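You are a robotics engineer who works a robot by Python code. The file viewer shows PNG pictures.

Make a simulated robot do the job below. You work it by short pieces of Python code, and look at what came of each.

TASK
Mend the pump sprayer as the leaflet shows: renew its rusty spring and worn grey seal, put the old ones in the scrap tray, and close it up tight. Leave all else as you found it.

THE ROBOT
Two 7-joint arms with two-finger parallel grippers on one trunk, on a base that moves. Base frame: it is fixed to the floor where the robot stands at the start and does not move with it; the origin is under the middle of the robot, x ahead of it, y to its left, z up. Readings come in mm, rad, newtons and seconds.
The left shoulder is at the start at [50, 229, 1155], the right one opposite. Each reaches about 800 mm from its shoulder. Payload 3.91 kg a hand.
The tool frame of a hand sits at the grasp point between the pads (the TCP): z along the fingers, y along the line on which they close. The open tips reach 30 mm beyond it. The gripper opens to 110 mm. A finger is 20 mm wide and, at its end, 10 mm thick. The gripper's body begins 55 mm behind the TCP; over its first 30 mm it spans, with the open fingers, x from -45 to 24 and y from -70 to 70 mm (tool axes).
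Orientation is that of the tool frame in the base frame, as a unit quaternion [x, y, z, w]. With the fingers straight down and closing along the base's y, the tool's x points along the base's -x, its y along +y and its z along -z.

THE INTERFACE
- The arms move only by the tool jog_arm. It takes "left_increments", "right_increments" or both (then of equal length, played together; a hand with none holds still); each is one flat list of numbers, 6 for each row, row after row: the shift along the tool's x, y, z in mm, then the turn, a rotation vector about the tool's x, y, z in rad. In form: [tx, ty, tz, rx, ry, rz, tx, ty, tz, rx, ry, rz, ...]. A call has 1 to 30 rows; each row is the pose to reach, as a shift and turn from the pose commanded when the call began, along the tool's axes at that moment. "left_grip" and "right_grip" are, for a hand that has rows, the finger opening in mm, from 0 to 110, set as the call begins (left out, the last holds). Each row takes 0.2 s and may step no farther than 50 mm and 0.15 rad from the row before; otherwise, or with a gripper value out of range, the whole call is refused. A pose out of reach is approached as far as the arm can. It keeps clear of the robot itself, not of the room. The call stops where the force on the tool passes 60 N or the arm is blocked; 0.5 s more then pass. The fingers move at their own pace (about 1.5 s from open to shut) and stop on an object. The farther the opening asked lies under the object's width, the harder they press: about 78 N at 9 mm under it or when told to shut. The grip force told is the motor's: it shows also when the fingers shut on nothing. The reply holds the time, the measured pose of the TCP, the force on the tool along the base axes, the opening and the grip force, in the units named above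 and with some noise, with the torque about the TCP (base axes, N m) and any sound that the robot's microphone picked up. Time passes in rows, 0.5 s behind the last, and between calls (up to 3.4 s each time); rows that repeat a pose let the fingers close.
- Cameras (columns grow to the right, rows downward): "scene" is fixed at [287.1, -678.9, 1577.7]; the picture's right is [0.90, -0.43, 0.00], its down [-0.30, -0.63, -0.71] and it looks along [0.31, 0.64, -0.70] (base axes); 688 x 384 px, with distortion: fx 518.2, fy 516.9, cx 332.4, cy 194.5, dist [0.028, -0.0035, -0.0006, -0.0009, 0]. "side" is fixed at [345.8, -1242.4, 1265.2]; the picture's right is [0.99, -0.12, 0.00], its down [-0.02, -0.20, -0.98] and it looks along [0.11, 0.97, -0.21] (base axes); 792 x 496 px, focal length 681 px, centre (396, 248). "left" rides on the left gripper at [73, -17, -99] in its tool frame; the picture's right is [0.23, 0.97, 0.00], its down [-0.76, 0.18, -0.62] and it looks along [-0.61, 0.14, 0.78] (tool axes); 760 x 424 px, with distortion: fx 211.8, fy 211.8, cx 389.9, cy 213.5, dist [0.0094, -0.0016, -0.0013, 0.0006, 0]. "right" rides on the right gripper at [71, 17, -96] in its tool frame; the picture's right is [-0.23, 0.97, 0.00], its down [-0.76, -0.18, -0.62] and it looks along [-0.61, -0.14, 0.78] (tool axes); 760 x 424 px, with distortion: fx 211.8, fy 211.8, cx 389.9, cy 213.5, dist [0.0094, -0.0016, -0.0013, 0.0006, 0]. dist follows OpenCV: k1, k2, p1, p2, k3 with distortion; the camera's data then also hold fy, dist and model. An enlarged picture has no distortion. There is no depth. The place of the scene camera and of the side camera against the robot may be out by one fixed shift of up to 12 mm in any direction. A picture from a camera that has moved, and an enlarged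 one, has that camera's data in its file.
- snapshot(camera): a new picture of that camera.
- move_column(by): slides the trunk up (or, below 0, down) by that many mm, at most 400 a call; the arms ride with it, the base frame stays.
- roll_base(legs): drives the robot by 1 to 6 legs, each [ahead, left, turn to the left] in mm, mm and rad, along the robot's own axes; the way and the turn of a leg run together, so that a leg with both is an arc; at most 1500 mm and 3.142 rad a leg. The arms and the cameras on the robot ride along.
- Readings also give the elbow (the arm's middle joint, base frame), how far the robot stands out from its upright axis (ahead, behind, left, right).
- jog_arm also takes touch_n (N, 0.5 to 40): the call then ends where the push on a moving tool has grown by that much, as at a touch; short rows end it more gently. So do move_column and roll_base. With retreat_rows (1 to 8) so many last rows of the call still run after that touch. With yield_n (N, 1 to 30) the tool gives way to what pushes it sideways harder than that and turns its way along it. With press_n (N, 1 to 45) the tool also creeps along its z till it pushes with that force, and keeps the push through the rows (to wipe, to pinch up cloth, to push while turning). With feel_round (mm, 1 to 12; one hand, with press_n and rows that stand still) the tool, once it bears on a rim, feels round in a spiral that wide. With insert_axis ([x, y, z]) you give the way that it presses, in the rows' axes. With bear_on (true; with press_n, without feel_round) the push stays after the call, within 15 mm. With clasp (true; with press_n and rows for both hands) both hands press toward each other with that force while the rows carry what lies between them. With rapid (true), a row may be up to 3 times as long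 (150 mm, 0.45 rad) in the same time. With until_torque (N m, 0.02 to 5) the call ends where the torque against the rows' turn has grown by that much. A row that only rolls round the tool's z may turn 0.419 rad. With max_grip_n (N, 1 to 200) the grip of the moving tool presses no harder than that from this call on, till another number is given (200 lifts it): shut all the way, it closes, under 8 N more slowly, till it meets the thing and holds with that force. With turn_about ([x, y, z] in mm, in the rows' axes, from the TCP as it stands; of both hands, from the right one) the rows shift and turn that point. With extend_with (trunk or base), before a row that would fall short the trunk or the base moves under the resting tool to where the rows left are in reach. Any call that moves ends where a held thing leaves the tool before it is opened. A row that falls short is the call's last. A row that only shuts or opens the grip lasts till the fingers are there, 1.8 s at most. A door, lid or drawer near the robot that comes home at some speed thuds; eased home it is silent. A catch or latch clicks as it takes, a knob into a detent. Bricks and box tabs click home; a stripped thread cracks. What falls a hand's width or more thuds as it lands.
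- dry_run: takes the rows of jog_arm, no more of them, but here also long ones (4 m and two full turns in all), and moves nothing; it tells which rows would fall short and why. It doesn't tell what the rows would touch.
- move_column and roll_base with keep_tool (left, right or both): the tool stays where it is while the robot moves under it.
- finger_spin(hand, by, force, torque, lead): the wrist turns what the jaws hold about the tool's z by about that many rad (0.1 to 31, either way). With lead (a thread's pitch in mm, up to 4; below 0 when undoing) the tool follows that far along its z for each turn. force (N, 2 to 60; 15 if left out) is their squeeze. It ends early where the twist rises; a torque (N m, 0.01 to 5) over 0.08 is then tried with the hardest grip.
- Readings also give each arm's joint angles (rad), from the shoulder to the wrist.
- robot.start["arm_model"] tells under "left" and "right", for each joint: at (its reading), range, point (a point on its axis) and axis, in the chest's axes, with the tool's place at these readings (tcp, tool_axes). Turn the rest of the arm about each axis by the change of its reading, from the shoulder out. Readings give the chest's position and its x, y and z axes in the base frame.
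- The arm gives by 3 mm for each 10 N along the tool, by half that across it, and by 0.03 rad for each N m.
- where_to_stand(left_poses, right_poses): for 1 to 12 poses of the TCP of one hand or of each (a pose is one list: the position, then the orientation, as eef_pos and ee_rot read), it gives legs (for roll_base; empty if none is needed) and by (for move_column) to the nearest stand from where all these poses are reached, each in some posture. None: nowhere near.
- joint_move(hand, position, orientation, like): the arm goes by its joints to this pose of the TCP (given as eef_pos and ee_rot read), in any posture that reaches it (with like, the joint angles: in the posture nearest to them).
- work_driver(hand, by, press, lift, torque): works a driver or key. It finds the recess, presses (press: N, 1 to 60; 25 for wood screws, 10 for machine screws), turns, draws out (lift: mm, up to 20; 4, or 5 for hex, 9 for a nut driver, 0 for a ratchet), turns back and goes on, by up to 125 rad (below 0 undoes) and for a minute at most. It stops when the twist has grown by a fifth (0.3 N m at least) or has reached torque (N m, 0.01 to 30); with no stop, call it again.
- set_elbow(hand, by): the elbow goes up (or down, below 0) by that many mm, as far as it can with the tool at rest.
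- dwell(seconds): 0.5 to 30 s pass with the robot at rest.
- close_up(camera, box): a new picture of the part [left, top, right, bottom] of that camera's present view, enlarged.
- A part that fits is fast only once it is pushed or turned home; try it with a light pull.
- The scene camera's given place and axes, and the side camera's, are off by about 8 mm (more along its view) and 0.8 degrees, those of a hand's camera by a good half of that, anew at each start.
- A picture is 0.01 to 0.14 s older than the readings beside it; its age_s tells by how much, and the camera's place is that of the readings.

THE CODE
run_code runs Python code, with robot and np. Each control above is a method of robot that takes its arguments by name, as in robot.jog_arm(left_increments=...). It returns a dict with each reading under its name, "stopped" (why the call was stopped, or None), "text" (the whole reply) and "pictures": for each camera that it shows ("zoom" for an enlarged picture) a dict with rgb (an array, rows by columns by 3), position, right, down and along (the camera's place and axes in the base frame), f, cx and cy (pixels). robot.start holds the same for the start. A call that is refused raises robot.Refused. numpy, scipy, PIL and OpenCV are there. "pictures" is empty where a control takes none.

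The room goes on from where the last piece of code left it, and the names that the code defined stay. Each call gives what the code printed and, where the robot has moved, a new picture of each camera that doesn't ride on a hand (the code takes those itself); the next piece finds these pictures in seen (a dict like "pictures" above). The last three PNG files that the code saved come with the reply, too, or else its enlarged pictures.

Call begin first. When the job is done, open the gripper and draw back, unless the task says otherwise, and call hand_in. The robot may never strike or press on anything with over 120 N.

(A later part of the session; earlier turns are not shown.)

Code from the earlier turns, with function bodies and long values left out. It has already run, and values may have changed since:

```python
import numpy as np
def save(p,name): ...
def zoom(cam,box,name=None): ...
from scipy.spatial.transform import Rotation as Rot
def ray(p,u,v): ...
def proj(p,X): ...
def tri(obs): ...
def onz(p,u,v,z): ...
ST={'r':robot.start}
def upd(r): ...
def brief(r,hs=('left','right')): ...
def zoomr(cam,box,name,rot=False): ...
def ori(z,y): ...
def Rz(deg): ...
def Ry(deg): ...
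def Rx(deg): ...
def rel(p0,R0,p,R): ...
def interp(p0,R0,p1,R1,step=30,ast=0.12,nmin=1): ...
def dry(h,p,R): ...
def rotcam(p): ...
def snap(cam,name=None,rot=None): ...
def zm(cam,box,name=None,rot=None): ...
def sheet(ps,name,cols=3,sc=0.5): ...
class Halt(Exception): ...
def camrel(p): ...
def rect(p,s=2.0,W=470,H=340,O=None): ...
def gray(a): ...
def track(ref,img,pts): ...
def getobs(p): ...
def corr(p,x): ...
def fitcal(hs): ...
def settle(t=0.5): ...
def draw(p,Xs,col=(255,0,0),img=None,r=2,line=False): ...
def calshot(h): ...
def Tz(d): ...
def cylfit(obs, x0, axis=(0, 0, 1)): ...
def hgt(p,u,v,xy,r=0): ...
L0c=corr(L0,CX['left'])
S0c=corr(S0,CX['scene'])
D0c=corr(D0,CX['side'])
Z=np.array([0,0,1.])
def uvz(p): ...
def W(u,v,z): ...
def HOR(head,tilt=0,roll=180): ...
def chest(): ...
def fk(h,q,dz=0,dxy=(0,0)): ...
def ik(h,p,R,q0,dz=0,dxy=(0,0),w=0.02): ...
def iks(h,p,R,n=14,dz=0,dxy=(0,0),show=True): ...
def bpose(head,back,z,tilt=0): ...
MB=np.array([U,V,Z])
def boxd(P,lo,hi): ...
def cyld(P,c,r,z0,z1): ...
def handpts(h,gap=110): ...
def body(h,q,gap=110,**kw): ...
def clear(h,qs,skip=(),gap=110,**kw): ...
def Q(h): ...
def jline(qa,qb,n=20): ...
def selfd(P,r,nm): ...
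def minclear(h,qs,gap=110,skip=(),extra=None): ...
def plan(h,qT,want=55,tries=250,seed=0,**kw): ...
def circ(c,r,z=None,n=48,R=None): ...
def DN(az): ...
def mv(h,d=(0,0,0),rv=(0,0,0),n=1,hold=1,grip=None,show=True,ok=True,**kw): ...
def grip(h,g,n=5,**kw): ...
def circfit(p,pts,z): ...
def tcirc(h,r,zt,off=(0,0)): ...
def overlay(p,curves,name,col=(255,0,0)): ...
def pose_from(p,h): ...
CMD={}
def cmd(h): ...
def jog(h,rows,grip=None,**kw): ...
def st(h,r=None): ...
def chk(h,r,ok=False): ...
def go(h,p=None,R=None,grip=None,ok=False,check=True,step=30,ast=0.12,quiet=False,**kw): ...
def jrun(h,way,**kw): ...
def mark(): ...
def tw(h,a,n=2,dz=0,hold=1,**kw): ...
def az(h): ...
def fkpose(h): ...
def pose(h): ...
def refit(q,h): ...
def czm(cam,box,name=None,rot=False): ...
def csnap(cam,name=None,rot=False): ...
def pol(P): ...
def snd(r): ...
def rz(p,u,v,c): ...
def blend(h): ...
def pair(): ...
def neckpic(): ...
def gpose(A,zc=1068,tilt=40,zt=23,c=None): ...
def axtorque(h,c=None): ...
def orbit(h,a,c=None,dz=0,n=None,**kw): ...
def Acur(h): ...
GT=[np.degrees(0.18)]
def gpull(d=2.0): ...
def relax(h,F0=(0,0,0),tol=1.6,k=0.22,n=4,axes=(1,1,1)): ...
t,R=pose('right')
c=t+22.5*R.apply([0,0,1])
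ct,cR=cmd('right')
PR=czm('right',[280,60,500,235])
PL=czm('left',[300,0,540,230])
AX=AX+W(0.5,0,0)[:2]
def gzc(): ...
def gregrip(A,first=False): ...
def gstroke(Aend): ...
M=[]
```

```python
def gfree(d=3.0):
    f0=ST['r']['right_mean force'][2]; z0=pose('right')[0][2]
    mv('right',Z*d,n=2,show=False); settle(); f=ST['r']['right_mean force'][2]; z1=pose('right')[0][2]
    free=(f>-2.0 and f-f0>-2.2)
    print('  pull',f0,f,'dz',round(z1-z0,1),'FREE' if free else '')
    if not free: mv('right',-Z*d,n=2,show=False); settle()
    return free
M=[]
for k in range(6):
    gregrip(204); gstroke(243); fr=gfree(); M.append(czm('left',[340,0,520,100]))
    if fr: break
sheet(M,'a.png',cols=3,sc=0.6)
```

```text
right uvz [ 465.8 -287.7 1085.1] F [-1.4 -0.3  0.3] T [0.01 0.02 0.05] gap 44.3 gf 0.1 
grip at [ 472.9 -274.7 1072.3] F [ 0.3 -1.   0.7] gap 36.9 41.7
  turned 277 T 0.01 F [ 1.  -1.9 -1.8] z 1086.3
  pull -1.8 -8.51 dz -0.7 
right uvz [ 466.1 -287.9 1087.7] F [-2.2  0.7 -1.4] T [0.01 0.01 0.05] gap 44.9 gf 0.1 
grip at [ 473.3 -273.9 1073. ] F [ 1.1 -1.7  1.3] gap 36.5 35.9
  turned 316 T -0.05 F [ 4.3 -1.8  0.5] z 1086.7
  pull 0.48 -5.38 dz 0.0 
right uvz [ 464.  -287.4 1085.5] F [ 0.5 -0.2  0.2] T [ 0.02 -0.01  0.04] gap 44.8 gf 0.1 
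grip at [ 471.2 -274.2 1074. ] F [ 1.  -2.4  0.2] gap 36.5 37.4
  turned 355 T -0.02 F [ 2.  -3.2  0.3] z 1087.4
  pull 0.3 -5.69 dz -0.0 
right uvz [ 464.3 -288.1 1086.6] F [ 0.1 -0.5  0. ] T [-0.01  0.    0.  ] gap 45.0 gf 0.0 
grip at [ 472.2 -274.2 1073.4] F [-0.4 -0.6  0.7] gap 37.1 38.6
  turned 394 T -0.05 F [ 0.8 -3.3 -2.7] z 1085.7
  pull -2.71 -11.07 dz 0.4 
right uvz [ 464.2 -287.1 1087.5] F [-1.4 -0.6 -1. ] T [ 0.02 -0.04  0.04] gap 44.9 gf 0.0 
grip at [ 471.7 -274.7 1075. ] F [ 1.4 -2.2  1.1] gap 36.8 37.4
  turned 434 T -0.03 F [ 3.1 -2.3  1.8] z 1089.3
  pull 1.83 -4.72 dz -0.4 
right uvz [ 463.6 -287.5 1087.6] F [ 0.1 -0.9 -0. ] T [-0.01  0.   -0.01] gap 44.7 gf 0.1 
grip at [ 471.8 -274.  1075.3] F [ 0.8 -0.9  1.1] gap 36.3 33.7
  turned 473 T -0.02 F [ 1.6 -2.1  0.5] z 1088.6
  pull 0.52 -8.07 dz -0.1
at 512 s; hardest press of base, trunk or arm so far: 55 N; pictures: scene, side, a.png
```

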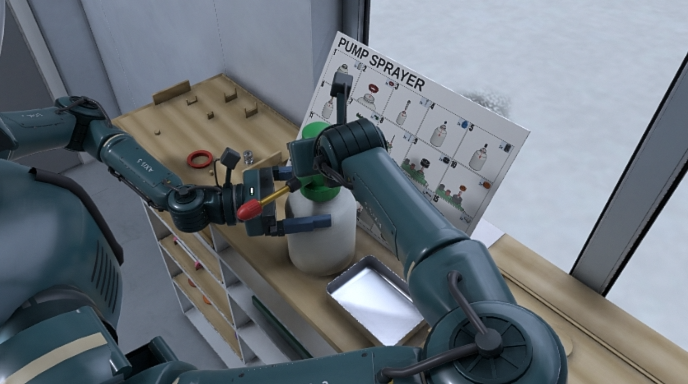

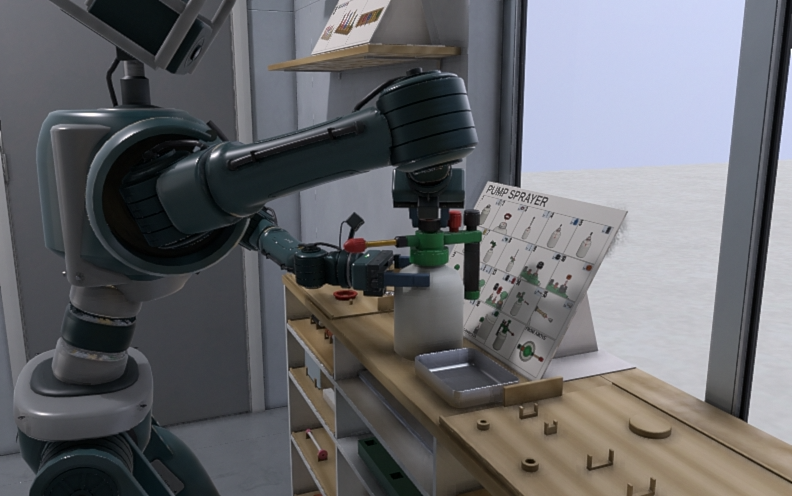

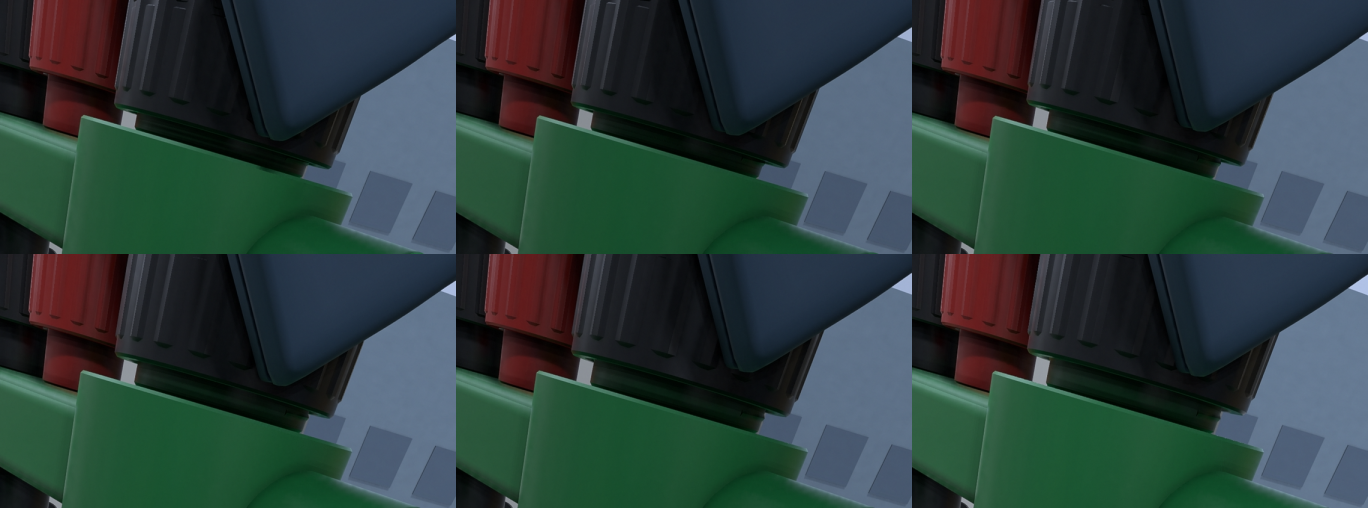

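```python
def gzc(): return 1070.5+3.0*sum(GT)/360
M=[]
for k in range(6):
    gregrip(204); gstroke(243); fr=gfree(); M.append(czm('left',[340,0,520,100]))
    if fr: break
sheet(M,'a.png',cols=3,sc=0.6)
```

```text
right uvz [ 464.8 -288.  1088.1] F [-1.5 -0.9 -0. ] T [-0.02 -0.02  0.03] gap 45.1 gf 0.1 
grip at [ 472.3 -273.7 1075. ] F [ 1.5 -2.2  0.6] gap 36.6 37.0
  turned 512 T -0.06 F [ 2.6 -3.3  0.1] z 1087.8
  pull 0.11 -5.03 dz 0.7 
right uvz [ 464.7 -287.6 1087. ] F [ 0.4 -0.9  0.1] T [ 0.03  0.01 -0.02] gap 45.2 gf 0.0 
grip at [ 472.  -273.4 1074.2] F [ 1.2 -1.4 -0.2] gap 37.1 39.2
  turned 551 T -0.02 F [ 3.3 -1.5  0.1] z 1087.2
  pull 0.12 -5.76 dz 0.0 
right uvz [ 465.2 -289.1 1087.7] F [-0.9  0.6 -0.4] T [ 0.02 -0.02  0.  ] gap 45.1 gf 0.0 
grip at [ 471.4 -274.8 1074.6] F [ 1.4 -1.8  1.2] gap 36.3 32.5
  turned 591 T -0.01 F [ 1.3 -1.9  1.1] z 1088.7
  pull 1.13 -4.5 dz 0.3 
right uvz [ 464.  -288.6 1087.8] F [-0.2 -0.2 -0.1] T [ 0.02  0.02 -0.01] gap 45.3 gf 0.1 
grip at [ 471.9 -274.6 1075.3] F [ 0.9 -0.2  0.5] gap 36.9 35.9
  turned 630 T -0.04 F [ 2.  -3.4 -0.4] z 1088.3
  pull -0.39 -3.94 dz -0.1 
right uvz [ 465.2 -288.7 1088.2] F [-0.4 -0.2  0.1] T [0.05 0.02 0.01] gap 44.8 gf 0.1 
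grip at [ 471.7 -275.  1075.4] F [-0.3 -0.7 -0.2] gap 36.6 41.2
  turned 669 T 0.0 F [ 2.1 -4.4  0. ] z 1088.4
  pull 0.01 -5.82 dz 0.5 
right uvz [ 464.5 -287.7 1089.3] F [-0.4 -0.6 -0.1] T [ 0.02 -0.02  0.03] gap 44.9 gf 0.1 
grip at [ 472.2 -274.1 1075.8] F [ 1.5 -2.4  0.6] gap 36.3 34.5
  turned 708 T -0.05 F [ 0.9 -2.7  0.1] z 1089.5
  pull 0.09 -4.54 dz 0.0
at 586 s; hardest press of base, trunk or arm so far: 55 N; pictures: scene, side, a.png
```

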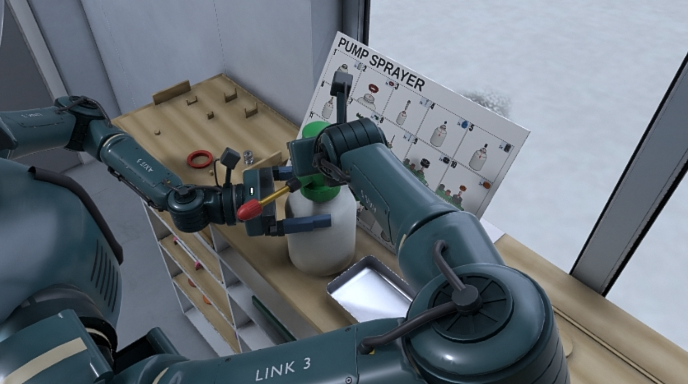

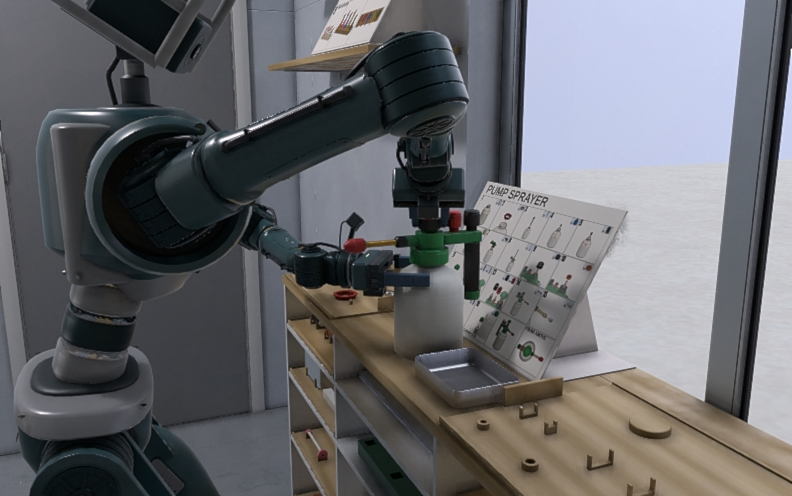

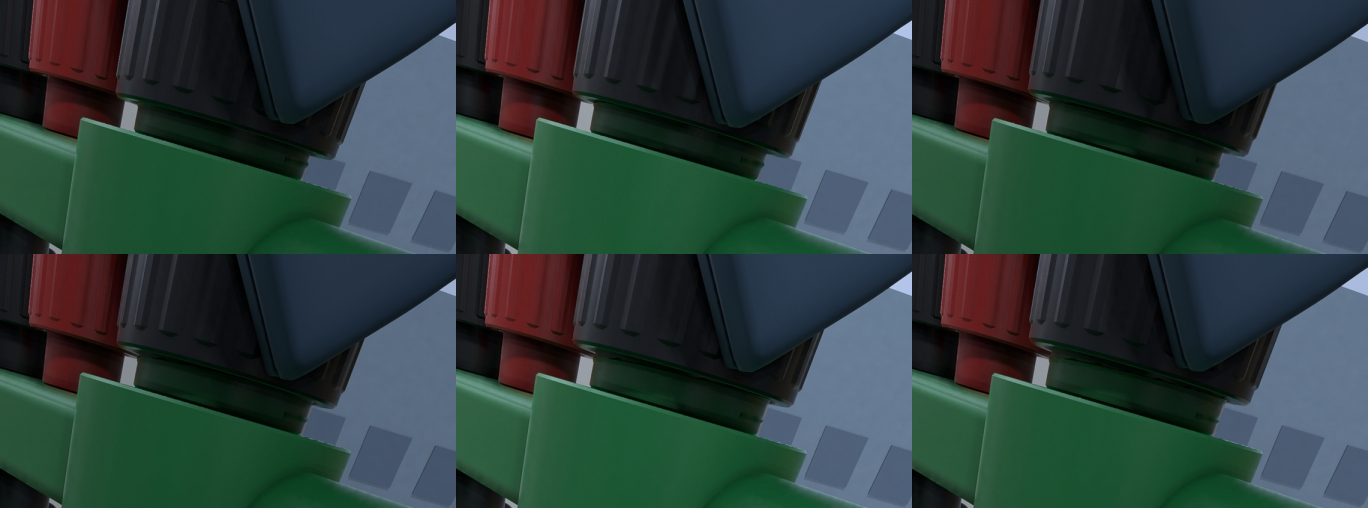

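```python
print(relax('right',tol=1.0)); st('left')
M=[czm('left',[340,0,520,100])]
for k in range(3):
    mv('right',Z*2,n=2,show=False); settle(); st('right')
    if ST['r']['right_mean force'][2]<-9: break
M.append(czm('left',[340,0,520,100]))
orbit('right',np.radians(10)); st('right')
M.append(czm('left',[340,0,520,100])); sheet(M,'a.png',cols=3,sc=0.6)
```

```text
[1.6 0.6 1. ]
left uvz [ 457.1 -262.4  986.2] F [-1.1  1.2 20.7] T [ 0.1  -0.31  0.03] gap 103.5 gf 64.3 
right uvz [ 464.9 -288.3 1089.3] F [ 1.3  2.8 -3.1] T [ 0.06 -0.02 -0.02] gap 36.3 gf 34.4 
right uvz [ 465.5 -287.7 1089.7] F [-1.9  1.4 -9.8] T [0.02 0.03 0.  ] gap 36.3 gf 34.0 
right uvz [ 468.3 -289.  1089. ] F [ -1.7   1.6 -12.3] T [-0.31 -0.06  0.05] gap 36.3 gf 33.7
at 594 s; hardest press of base, trunk or arm so far: 55 N; pictures: scene, side, a.png
```

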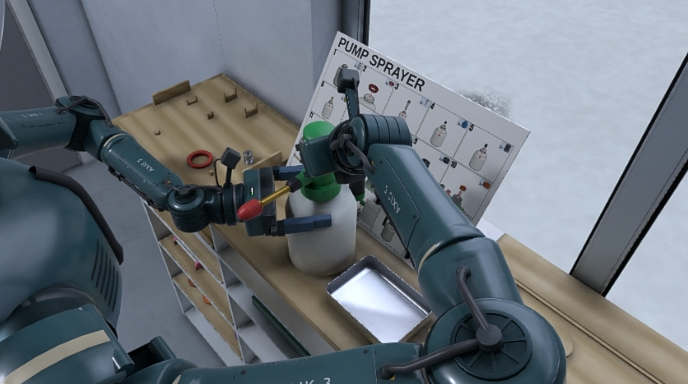

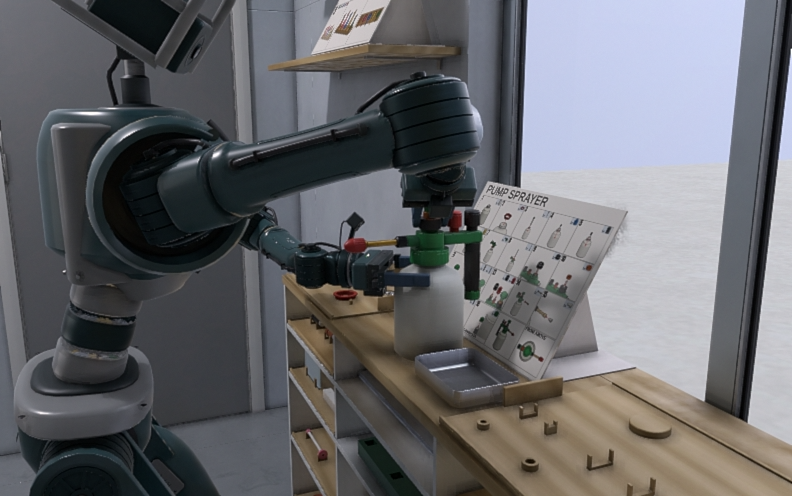

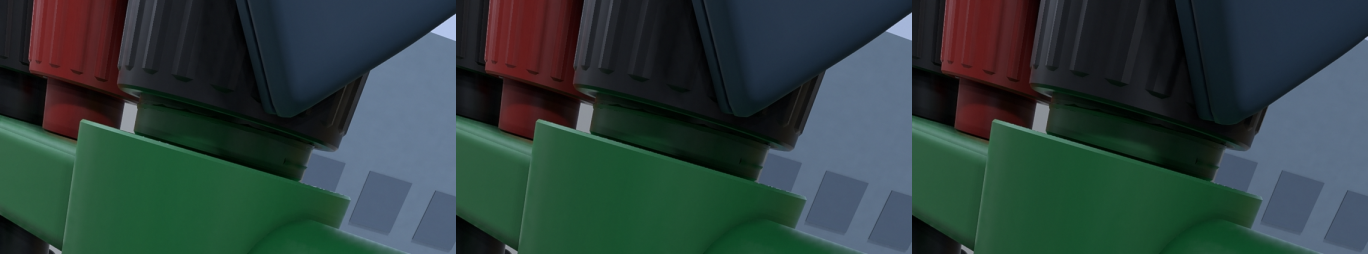

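```python
GT.append(10); print(relax('right'))
def gzc(): return 1070.5+3.2*sum(GT)/360
M=[]
for k in range(6):
    gregrip(204); gstroke(248); fr=gfree(); M.append(czm('left',[340,0,520,100]))
    if fr: break
sheet(M,'a.png',cols=3,sc=0.6); st('left')
```

```text
[1.  2.4 0.6]
right uvz [ 468.  -290.3 1089.2] F [-0.7  0.4 -0.4] T [-0.04  0.08  0.01] gap 45.3 gf 0.1 
grip at [ 473.1 -274.  1077.2] F [ 1.5 -2.1  1. ] gap 36.9 38.8
  turned 762 T -0.05 F [ 2.7 -3.1  2.4] z 1090.5
  pull 2.45 -3.06 dz 0.0 
right uvz [ 466.2 -287.7 1090.2] F [ 0.2 -0.1  0.1] T [0.   0.   0.05] gap 45.4 gf 0.0 
grip at [ 473.4 -274.6 1077.9] F [ 1.1 -2.   0.7] gap 36.4 32.8
  turned 806 T -0.01 F [4.  0.8 0.2] z 1090.3
  pull 0.18 -5.32 dz 0.3 
right uvz [ 465.4 -288.  1090.4] F [-0.2  0.7 -0.1] T [0.03 0.   0.04] gap 45.0 gf 0.0 
grip at [ 471.3 -274.7 1078.5] F [ 1.3 -2.6  0.5] gap 37.1 38.4
  turned 850 T 0.01 F [ 1.1 -3.8  1. ] z 1091.0
  pull 0.96 -4.78 dz 0.1 
right uvz [ 465.4 -289.8 1091.6] F [-1.4  0.1 -0. ] T [0.02 0.04 0.08] gap 45.0 gf 0.1 
grip at [ 470.9 -274.6 1078.7] F [ 0.4 -0.6  0.2] gap 36.3 32.0
  turned 895 T 0.0 F [ 0.6 -2.4  0.2] z 1091.0
  pull 0.15 -5.61 dz -0.2 
right uvz [ 465.3 -287.4 1091.4] F [-0.2 -0.6 -0.4] T [ 0.01 -0.    0.05] gap 45.1 gf 0.1 
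grip at [ 471.7 -274.  1078.1] F [-0.1 -0.3  0.9] gap 37.3 39.2
  turned 939 T -0.02 F [-0.1 -5.1  0.2] z 1091.0
  pull 0.21 -3.54 dz -0.0 
right uvz [ 465.3 -289.1 1091. ] F [-1.9 -0.3  0. ] T [0.02 0.   0.05] gap 45.0 gf 0.2 
grip at [ 472.7 -273.8 1079.4] F [ 1.3 -2.4  0.5] gap 36.2 32.1
  turned 983 T 0.02 F [ 1.7 -3.2  0.5] z 1093.6
  pull 0.54 -4.42 dz 0.1 
left uvz [ 457.  -262.7  986.8] F [-1.3  1.6 21.2] T [-0.   -0.22  0.01] gap 103.4 gf 76.7
at 674 s; hardest press of base, trunk or arm so far: 55 N; pictures: scene, side, a.png
```

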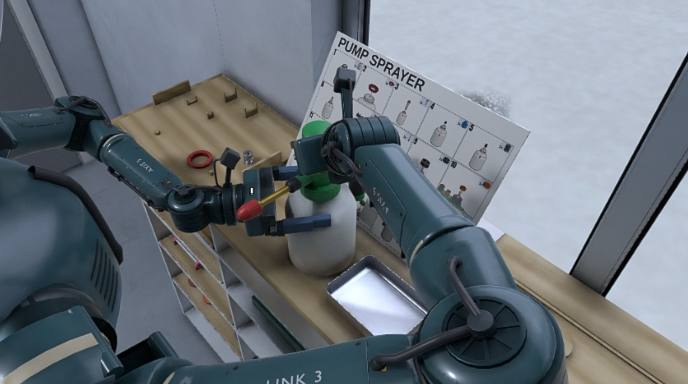

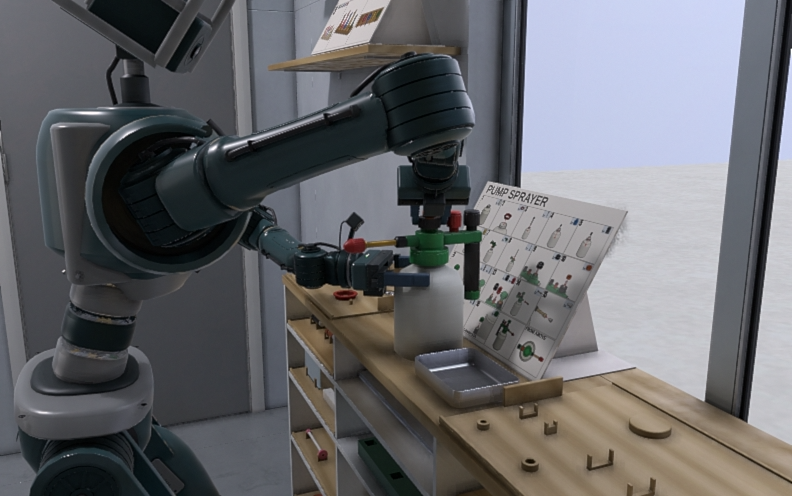

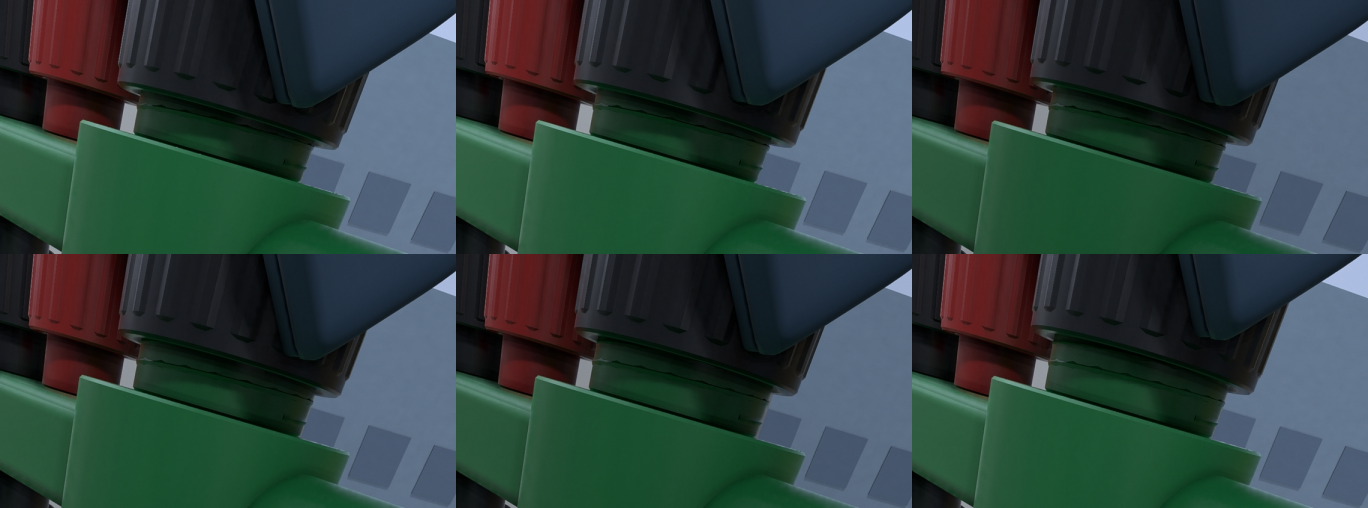

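```python
def gzc(): return 1070.5+3.05*sum(GT)/360
M=[]
for k in range(6):
    gregrip(204); gstroke(250); fr=gfree(); M.append(czm('left',[340,0,520,100]))
    if fr: break
sheet(M,'a.png',cols=3,sc=0.6); st('left')
```

```text
right uvz [ 465.3 -288.3 1091.5] F [-0.7 -0.4  0.4] T [-0.01  0.01 -0.01] gap 45.1 gf 0.1 
grip at [ 472.8 -274.2 1078.2] F [-0.7 -1.1 -0.1] gap 36.8 38.6
  turned 1029 T -0.02 F [ 3.4 -1.7 -0.4] z 1091.7
  pull -0.45 -5.04 dz -0.3 
right uvz [ 466.9 -286.6 1092.6] F [ 0.1 -0.5 -0.4] T [ 0.   -0.02  0.02] gap 45.0 gf 0.1 
grip at [ 471.8 -274.  1078.2] F [ 0.8 -2.7  0. ] gap 36.2 33.4
  turned 1075 T 0.0 F [ 3.  -1.6 -0.2] z 1092.2
  pull -0.15 -5.17 dz -0.3 
right uvz [ 467.3 -287.4 1092.2] F [-0.4  0.2  0. ] T [ 0.02 -0.04  0.04] gap 45.0 gf 0.1 
grip at [ 471.8 -274.3 1080.6] F [ 1.4 -2.4  0.6] gap 37.0 38.5
  turned 1122 T 0.02 F [ 3.  -1.2 -0.1] z 1093.2
  pull -0.09 -1.28 dz 3.0 FREE
left uvz [ 457.4 -263.   986.8] F [-1.3  1.5 21.2] T [-0.04 -0.27  0.04] gap 103.3 gf 75.0 
at 711 s; hardest press of base, trunk or arm so far: 55 N; pictures: scene, side, a.png
```

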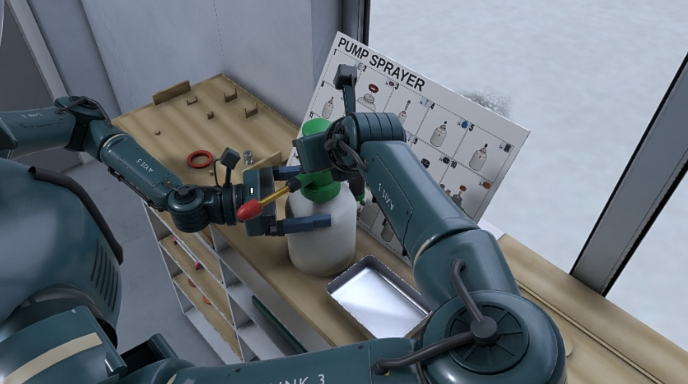

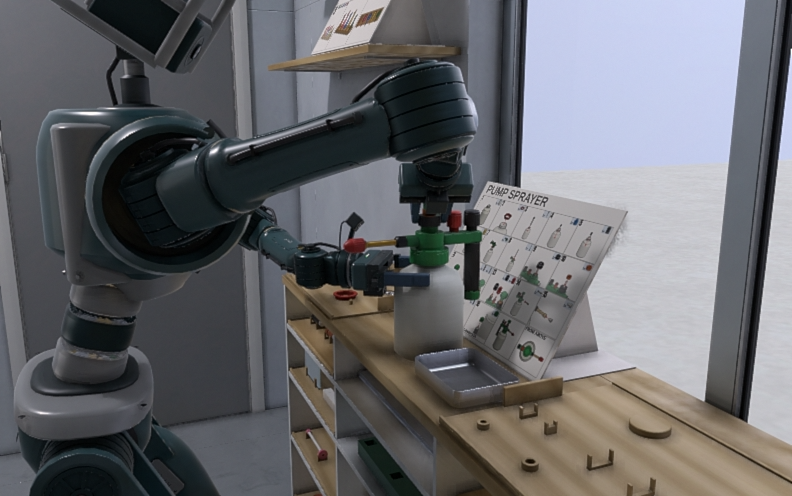

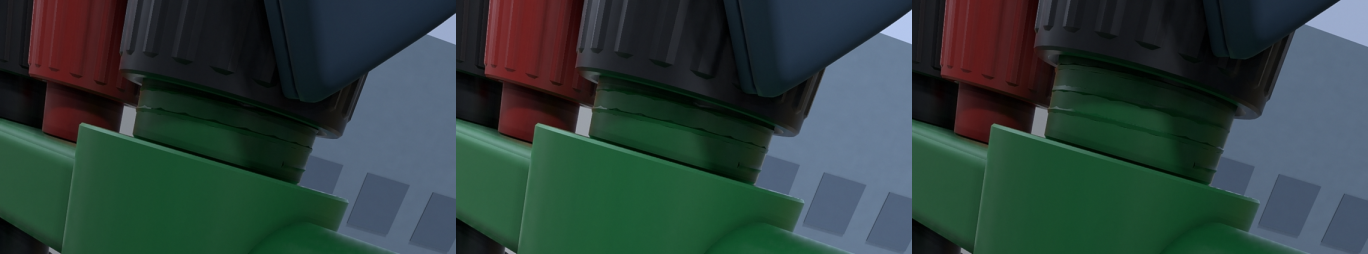

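```python
t,R=pose('right'); GOUT=(t.copy(),R); print(uvz(t),Acur('right'))
print(relax('right',F0=(0,0,-0.5),tol=1.0))
for dz in(20,40,40):
    r=mv('right',Z*dz,n=int(dz/5),touch_n=5); settle(); st('right')
    if r['stopped']: break
czm('side',[370,100,490,260],'a.png'); csnap('left','b.png')
```

```text
[ 467.  -288.8 1096.2] 250.66028631672086
[ 0.2 -0.9 -0.1]
right uvz [ 467.6 -289.8 1116.4] F [ 0.3 -0.2 -0.2] T [-0.    0.02  0.  ] gap 37.0 gf 39.3 
right uvz [ 467.8 -289.8 1116.3] F [-0.  -0.1 -0.5] T [0.01 0.01 0.03] gap 37.0 gf 38.8 
right uvz [ 468.6 -290.6 1155.1] F [-0.4 -1.2 -0.3] T [-0.03 -0.   -0.01] gap 37.0 gf 39.1 
right uvz [ 468.7 -290.6 1155. ] F [-0.3 -0.1 -0.1] T [-0.02 -0.    0.  ] gap 37.0 gf 39.0 
right uvz [ 467.4 -289.6 1196.6] F [-0.  -0.7 -1.1] T [-0.01 -0.02 -0.02] gap 37.0 gf 39.0 
right uvz [ 467.4 -289.5 1196.3] F [ 0.1 -0.4 -0.8] T [0.02 0.02 0.  ] gap 37.0 gf 38.9
at 722 s; hardest press of base, trunk or arm so far: 55 N; pictures: scene, side, a.png, b.png
```

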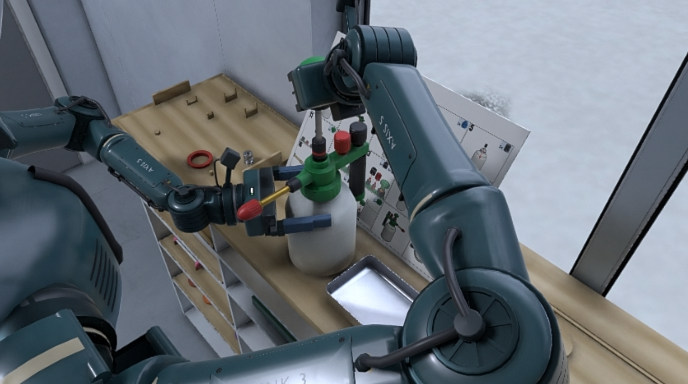

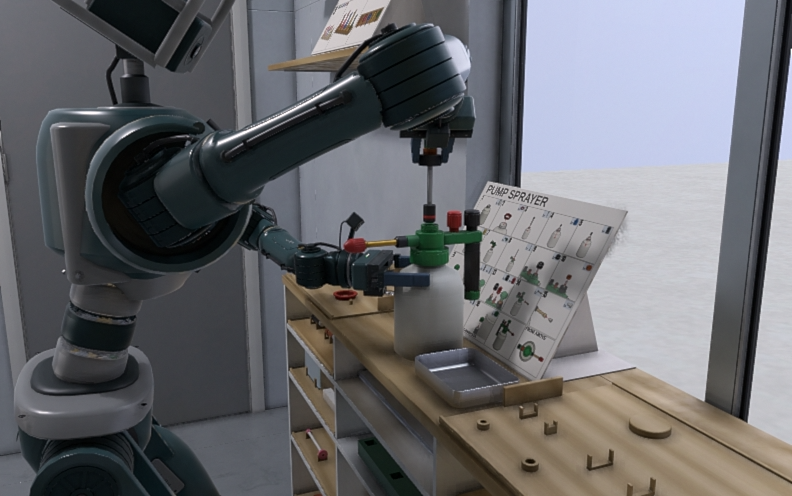

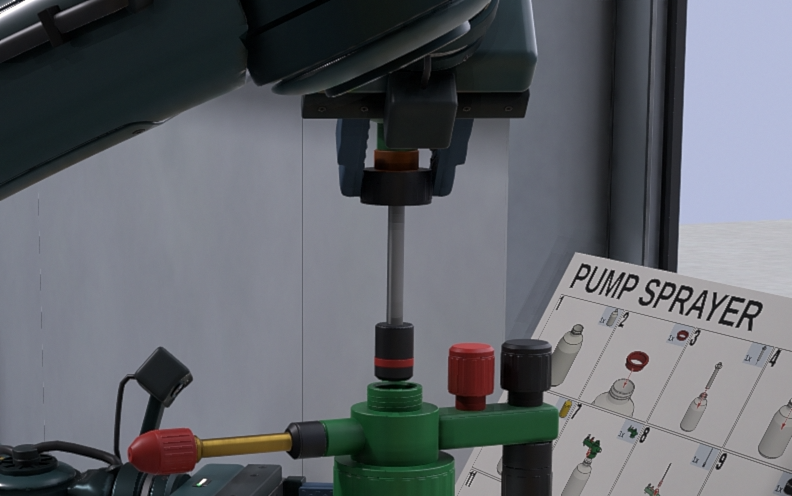

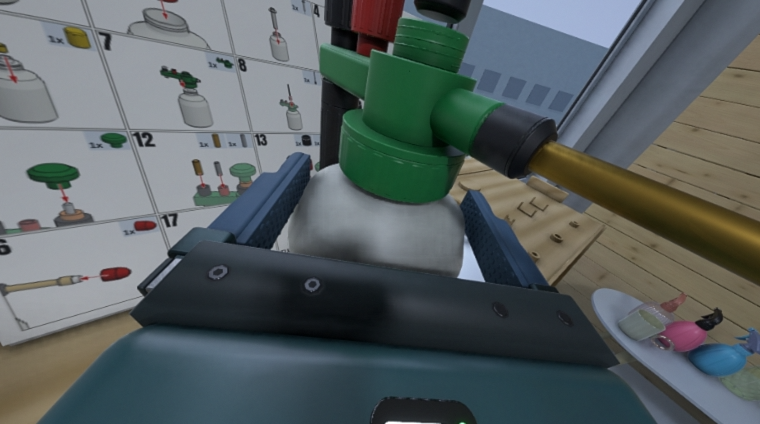

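```python
A=czm('side',[395,150,465,240],'a.png'); UNITPIC=A; UNITPOSE=pose('right')
go('right',pose('right')[0]+Z*30,step=10)
S1=czm('scene',[380,230,688,384],'b.png'); S2=czm('side',[430,360,740,496],'c.png')
```

```text
right uvz [ 467.2 -288.2 1225.6] err [-0.2  1.3 -0.6] ang 0.004 F [ 0.2  0.1 -0.6] gap 37.0 gf 38.4 elb [ 259. -670. 1298.]
at 724 s; hardest press of base, trunk or arm so far: 55 N; pictures: scene, side, a.png, b.png, c.png
```

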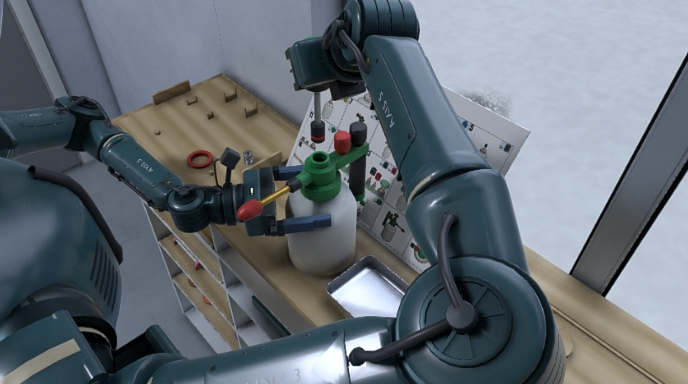

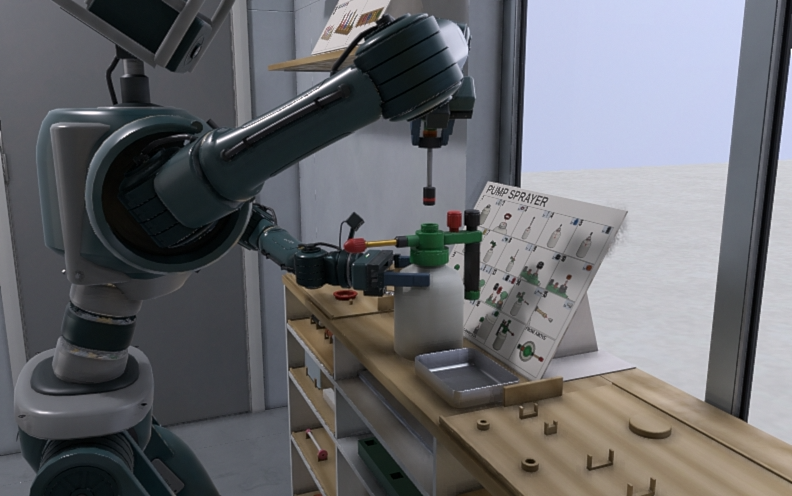

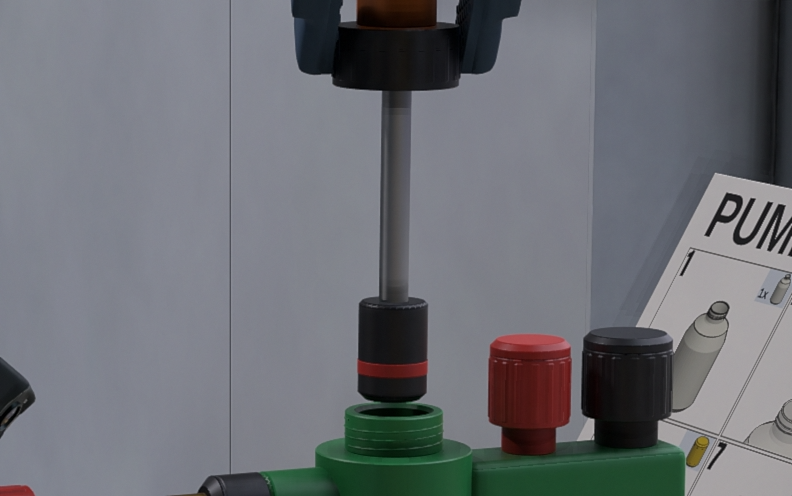

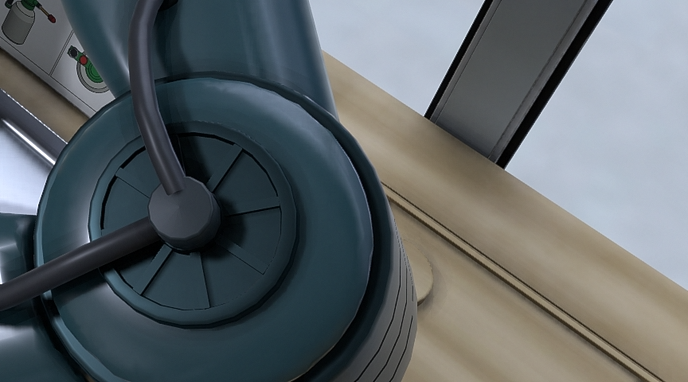

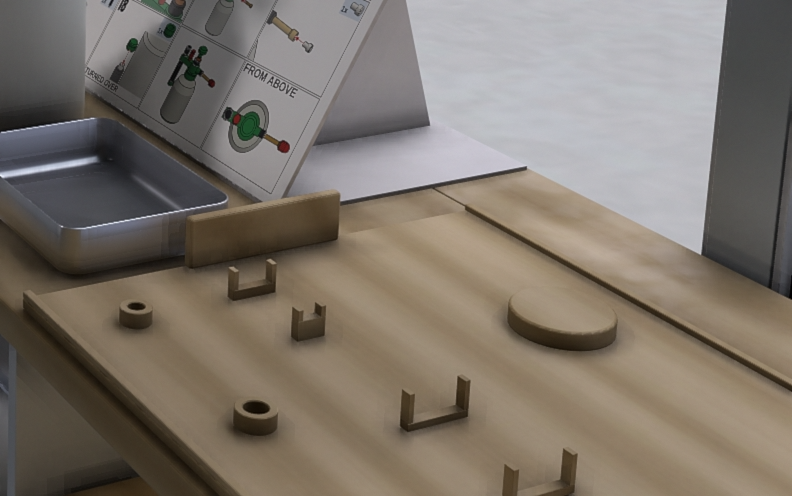

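```python
print('ring1',uvz(tri([(D0c,483,422),(L0c,181,141)])[0]),'pad',uvz(tri([(S0c,555,338),(D0c,650,420)])[0]))
for n,u,v in[('board corner',35,296),('board far corner',466,210),('wall a',190,266),('wall b',338,236),('cr1 a',232,300),('cr1 b',274,291),('cr2 a',296,340),('cr2 b',324,335),('cr3 a',405,430),('cr3 b',467,416),('ring1',136,320),('ring2',256,422),('pad',563,328)]:
    print(n,uvz(onz(S2,u,v,846)))
for n,u,v in[('cr4',123,178),('cr3',147,176),('ring3',84,147),('ring2',133,144),('corner',20,128),('wall',80,190)]: print(n,uvz(onz(L0c,u,v,848)))
SL=czm('scene',[105,65,285,215],'a.png'); DL=czm('side',[280,245,400,320],'b.png')
```

```text
ring1 [ 411.9 -565.1  849.8] pad [ 616.4 -655.2  856.7]
board corner [ 377.8 -524.1  846. ]
board far corner [ 667.1 -521.9  846. ]
wall a [ 473.8 -524.4  846. ]
wall b [ 573.8 -523.1  846. ]
cr1 a [ 472.2 -568.9  846. ]
cr1 b [ 499.  -568.6  846. ]
cr2 a [ 477.4 -619.6  846. ]
cr2 b [ 493.7 -620.6  846. ]
cr3 a [ 472.5 -711.6  846. ]
cr3 b [ 507.  -712.6  846. ]
ring1 [ 413.6 -569.1  846. ]
ring2 [ 413.6 -679.2  846. ]
pad [ 611.4 -661.9  846. ]
cr4 [ 491.4 -766.   848. ]
cr3 [ 488.8 -703.4  848. ]
ring3 [ 412.5 -788.3  848. ]
ring2 [ 410.7 -674.3  848. ]
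corner [ 367.2 -885.   848. ]
wall [ 519.7 -903.3  848. ]
at 724 s; hardest press of base, trunk or arm so far: 55 N; pictures: a.png, b.png
```

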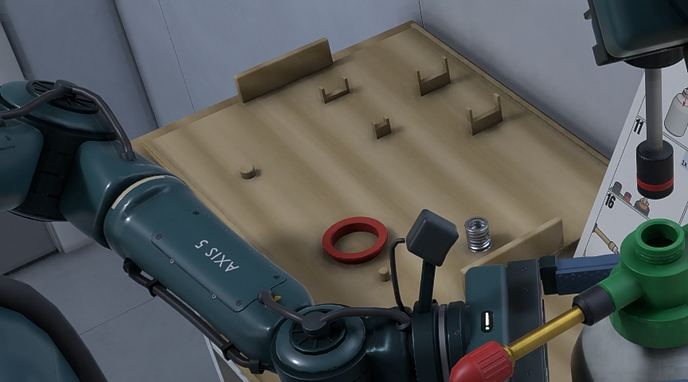

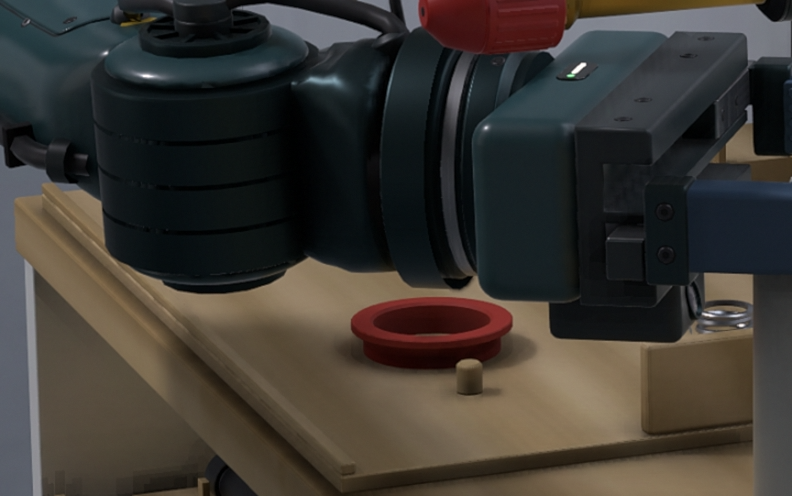

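```python
def unitR(pitch,az_=90):
    "hand holding the gland: pitch = rod's angle below level (piston lower); az_ = direction of the knob end"
    return DN(az_)*Rot.from_euler('y',pitch-40,degrees=True)
print(unitR(90,70.7).apply([0,0,1]),pose('right')[1].apply([0,0,1]),unitR(5).apply([0,0,1])@MB.T)
def unitP(c,R): return np.asarray(c)-20*R.apply([0,0,1])
Rf=unitR(4.6); pf=unitP(W(489,-680,867),Rf)
o=iks('right',pf,Rf,n=8); print(Q('right'))
```

```text
[ 0.03875644  0.76506341 -0.64278761] [ 0.03815172  0.76337883 -0.64482339] [ 4.45575891e-17 -5.73576436e-01 -8.19152044e-01]
  k 7 margin 0.11 [ 0.94  0.85 -1.06  1.55 -2.5   1.9  -1.08] elb [ 228. -708. 1045.]
  k 0 margin 0.09 [ 1.87  0.71 -2.48  1.55 -1.77  1.32 -0.72] elb [ 284. -680. 1221.]
  k 5 margin 0.09 [ 0.69 -0.31  0.61  1.54 -1.13 -1.55  0.86] elb [ 250. -402.  944.]
  k 6 margin 0.05 [ 0.72 -0.36  0.68  1.54 -1.19 -1.5   0.84] elb [ 255. -390.  954.]
  k 2 margin 0.0 [ 1.91 -0.29  2.57  1.55  0.04  0.46 -1.57] elb [ 337. -409. 1250.]
  k 1 margin 0.0 [ 0.53  0.32 -0.11  1.55  2.83  2.01 -1.77] elb [ 213. -581.  920.]
[ 2.162  0.702 -1.749  1.761 -0.897  0.843 -0.25 ]
at 724 s; hardest press of base, trunk or arm so far: 55 N; pictures: none, as the robot has not moved
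```

```python
R1=unitR(85,80)
go('right',W(470,-480,1220),R1,step=20)
R2=unitR(50,90); go('right',unitP(W(489,-660,1010),R2),R2,step=20,ast=0.08)
PR=csnap('right','a.png'); czm('side',[430,200,790,496],'b.png')
```

```text
right uvz [ 469.8 -478.8 1222. ] err [-0.2  1.2  2. ] ang 0.005 F [-0.  -0.6 -0.4] gap 37.0 gf 38.8 elb [ 198. -743. 1250.] 
right uvz [ 489.6 -665.1 1031.7] err [ 0.6 -1.6  2. ] ang 0.006 F [ 0.1  0.4 -0.4] gap 37.0 gf 39.0 elb [ 196. -760. 1215.]
at 731 s; hardest press of base, trunk or arm so far: 55 N; pictures: scene, side, a.png, b.png
```

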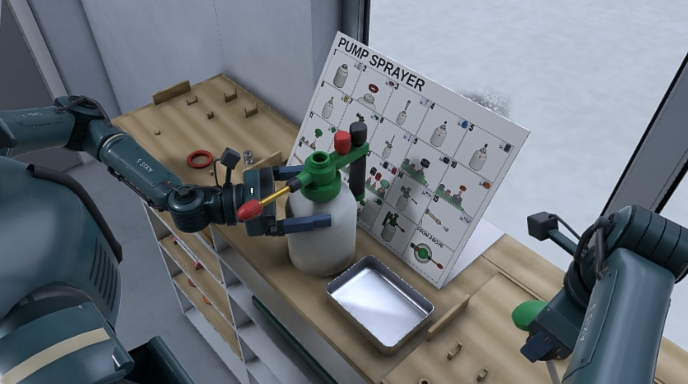

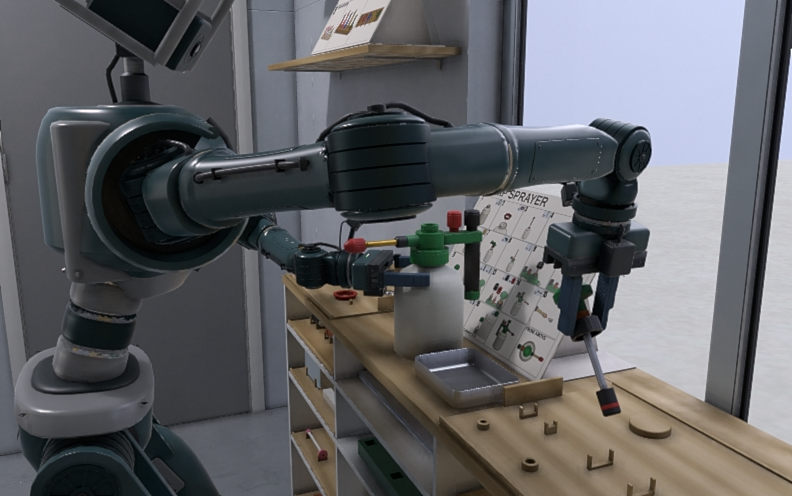

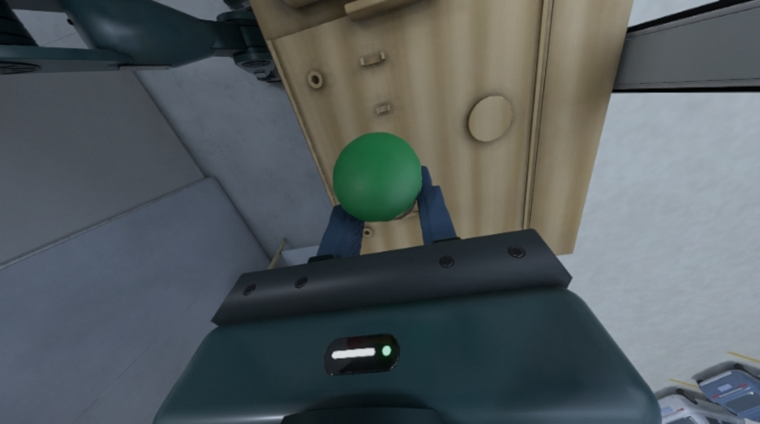

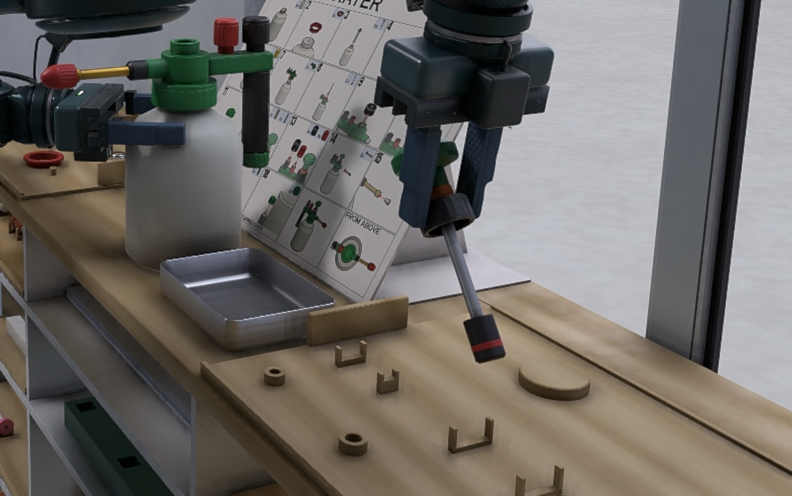

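```python
PR=czm('right',[295,35,425,125],'a.png'); S2=czm('side',[500,395,680,496],'b.png')
```

```text
at 731 s; hardest press of base, trunk or arm so far: 55 N; pictures: a.png, b.png
```

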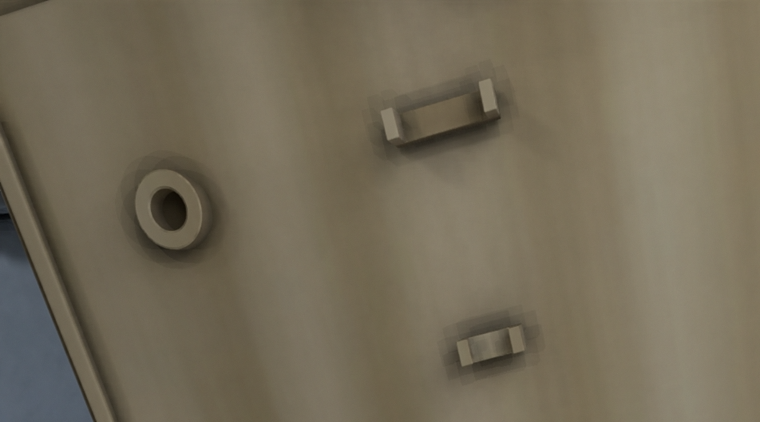

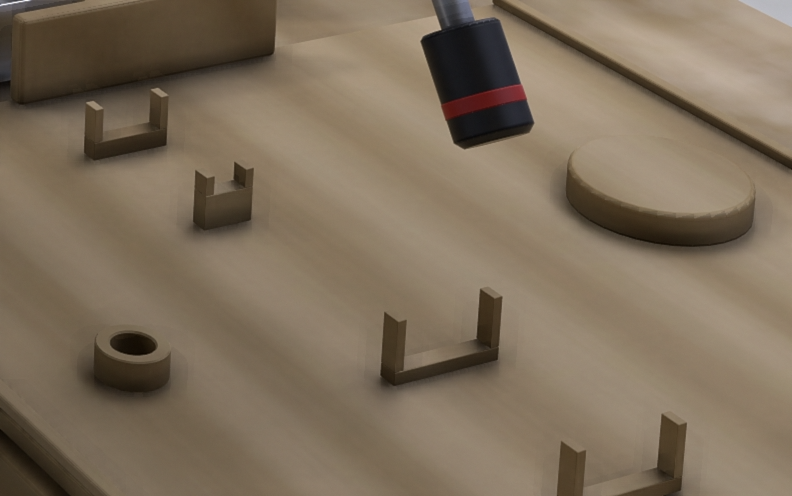

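```python
for n,a,b in[('cr1 L',(390,125),(94,104)),('cr1 R',(488,96),(158,92)),('cr2 L',(465,353),(204,173)),('cr2 R',(517,339),(243,165))]:
    X,e=tri([(PR,*a),(S2,*b)]); print(n,uvz(X),e)
print('cr1 base',uvz(tri([(PR,397,147),(S2,93,160)])[0]),uvz(tri([(PR,500,118),(S2,166,145)])[0]))
for zb in(846,847.5):
    print(zb,'cr3 base',uvz(onz(S2,394,385,zb)),uvz(onz(S2,498,359,zb)))
b=onz(S2,394,385,847); zt=hgt(S2,399,322,b[:2]); print('top',zt,'floor',hgt(S2,405,370,b[:2]))
for uv in[(394,317),(491,292),(572,445),(674,418)]: print(uvz(onz(S2,*uv,zt)))
```

```text
cr1 L [ 474.3 -564.8  862.1] [0.6, 0.6]
cr1 R [ 498.3 -564.6  861.6] [0.3, 0.3]
cr2 L [ 479.3 -616.1  861.4] [0.4, 0.4]
cr2 R [ 493.3 -615.9  861.1] [0.3, 0.3]
cr1 base [ 472.8 -567.4  844.9] [ 499.7 -567.5  844.8]
846 cr3 base [ 472.7 -713.2  846. ] [ 507.2 -713.2  846. ]
847.5 cr3 base [ 470.9 -715.2  847.5] [ 505.2 -715.2  847.5]
top 865.3 floor 851.8
[ 472.2 -712.1  865.3]
[ 504.7 -711.3  865.3]
[ 472.3 -779.4  865.3]
[ 504.1 -779.5  865.3]
at 731 s; hardest press of base, trunk or arm so far: 55 N; pictures: none, as the robot has not moved
```

```python
Rf=unitR(5)
go('right',unitP(W(489,-680,960),unitR(25)),unitR(25),step=15,ast=0.08)
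go('right',unitP(W(489,-680,900),Rf),Rf,step=10,ast=0.08,touch_n=4)
S2=czm('side',[540,380,720,496],'b.png'); S1=czm('scene',[380,260,640,384],'a.png'); PR=czm('right',[270,60,500,235],'c.png')
print(Q('right'))
```

```text
right uvz [ 488.5 -673.4  978.5] err [-0.5  1.4 -0.8] ang 0.007 F [-0.3 -0.5 -0.8] gap 37.0 gf 38.5 elb [ 219. -742. 1217.] 
right uvz [ 488.4 -666.8  913.8] err [-0.6  1.8 -2.6] ang 0.004 F [-0.  -0.1 -0.8] gap 37.0 gf 38.6 elb [ 264. -708. 1198.] 
[ 1.791  0.845 -2.196  1.592 -1.89   1.525 -0.789]
at 736 s; hardest press of base, trunk or arm so far: 55 N; pictures: scene, side, b.png, a.png, c.png
```

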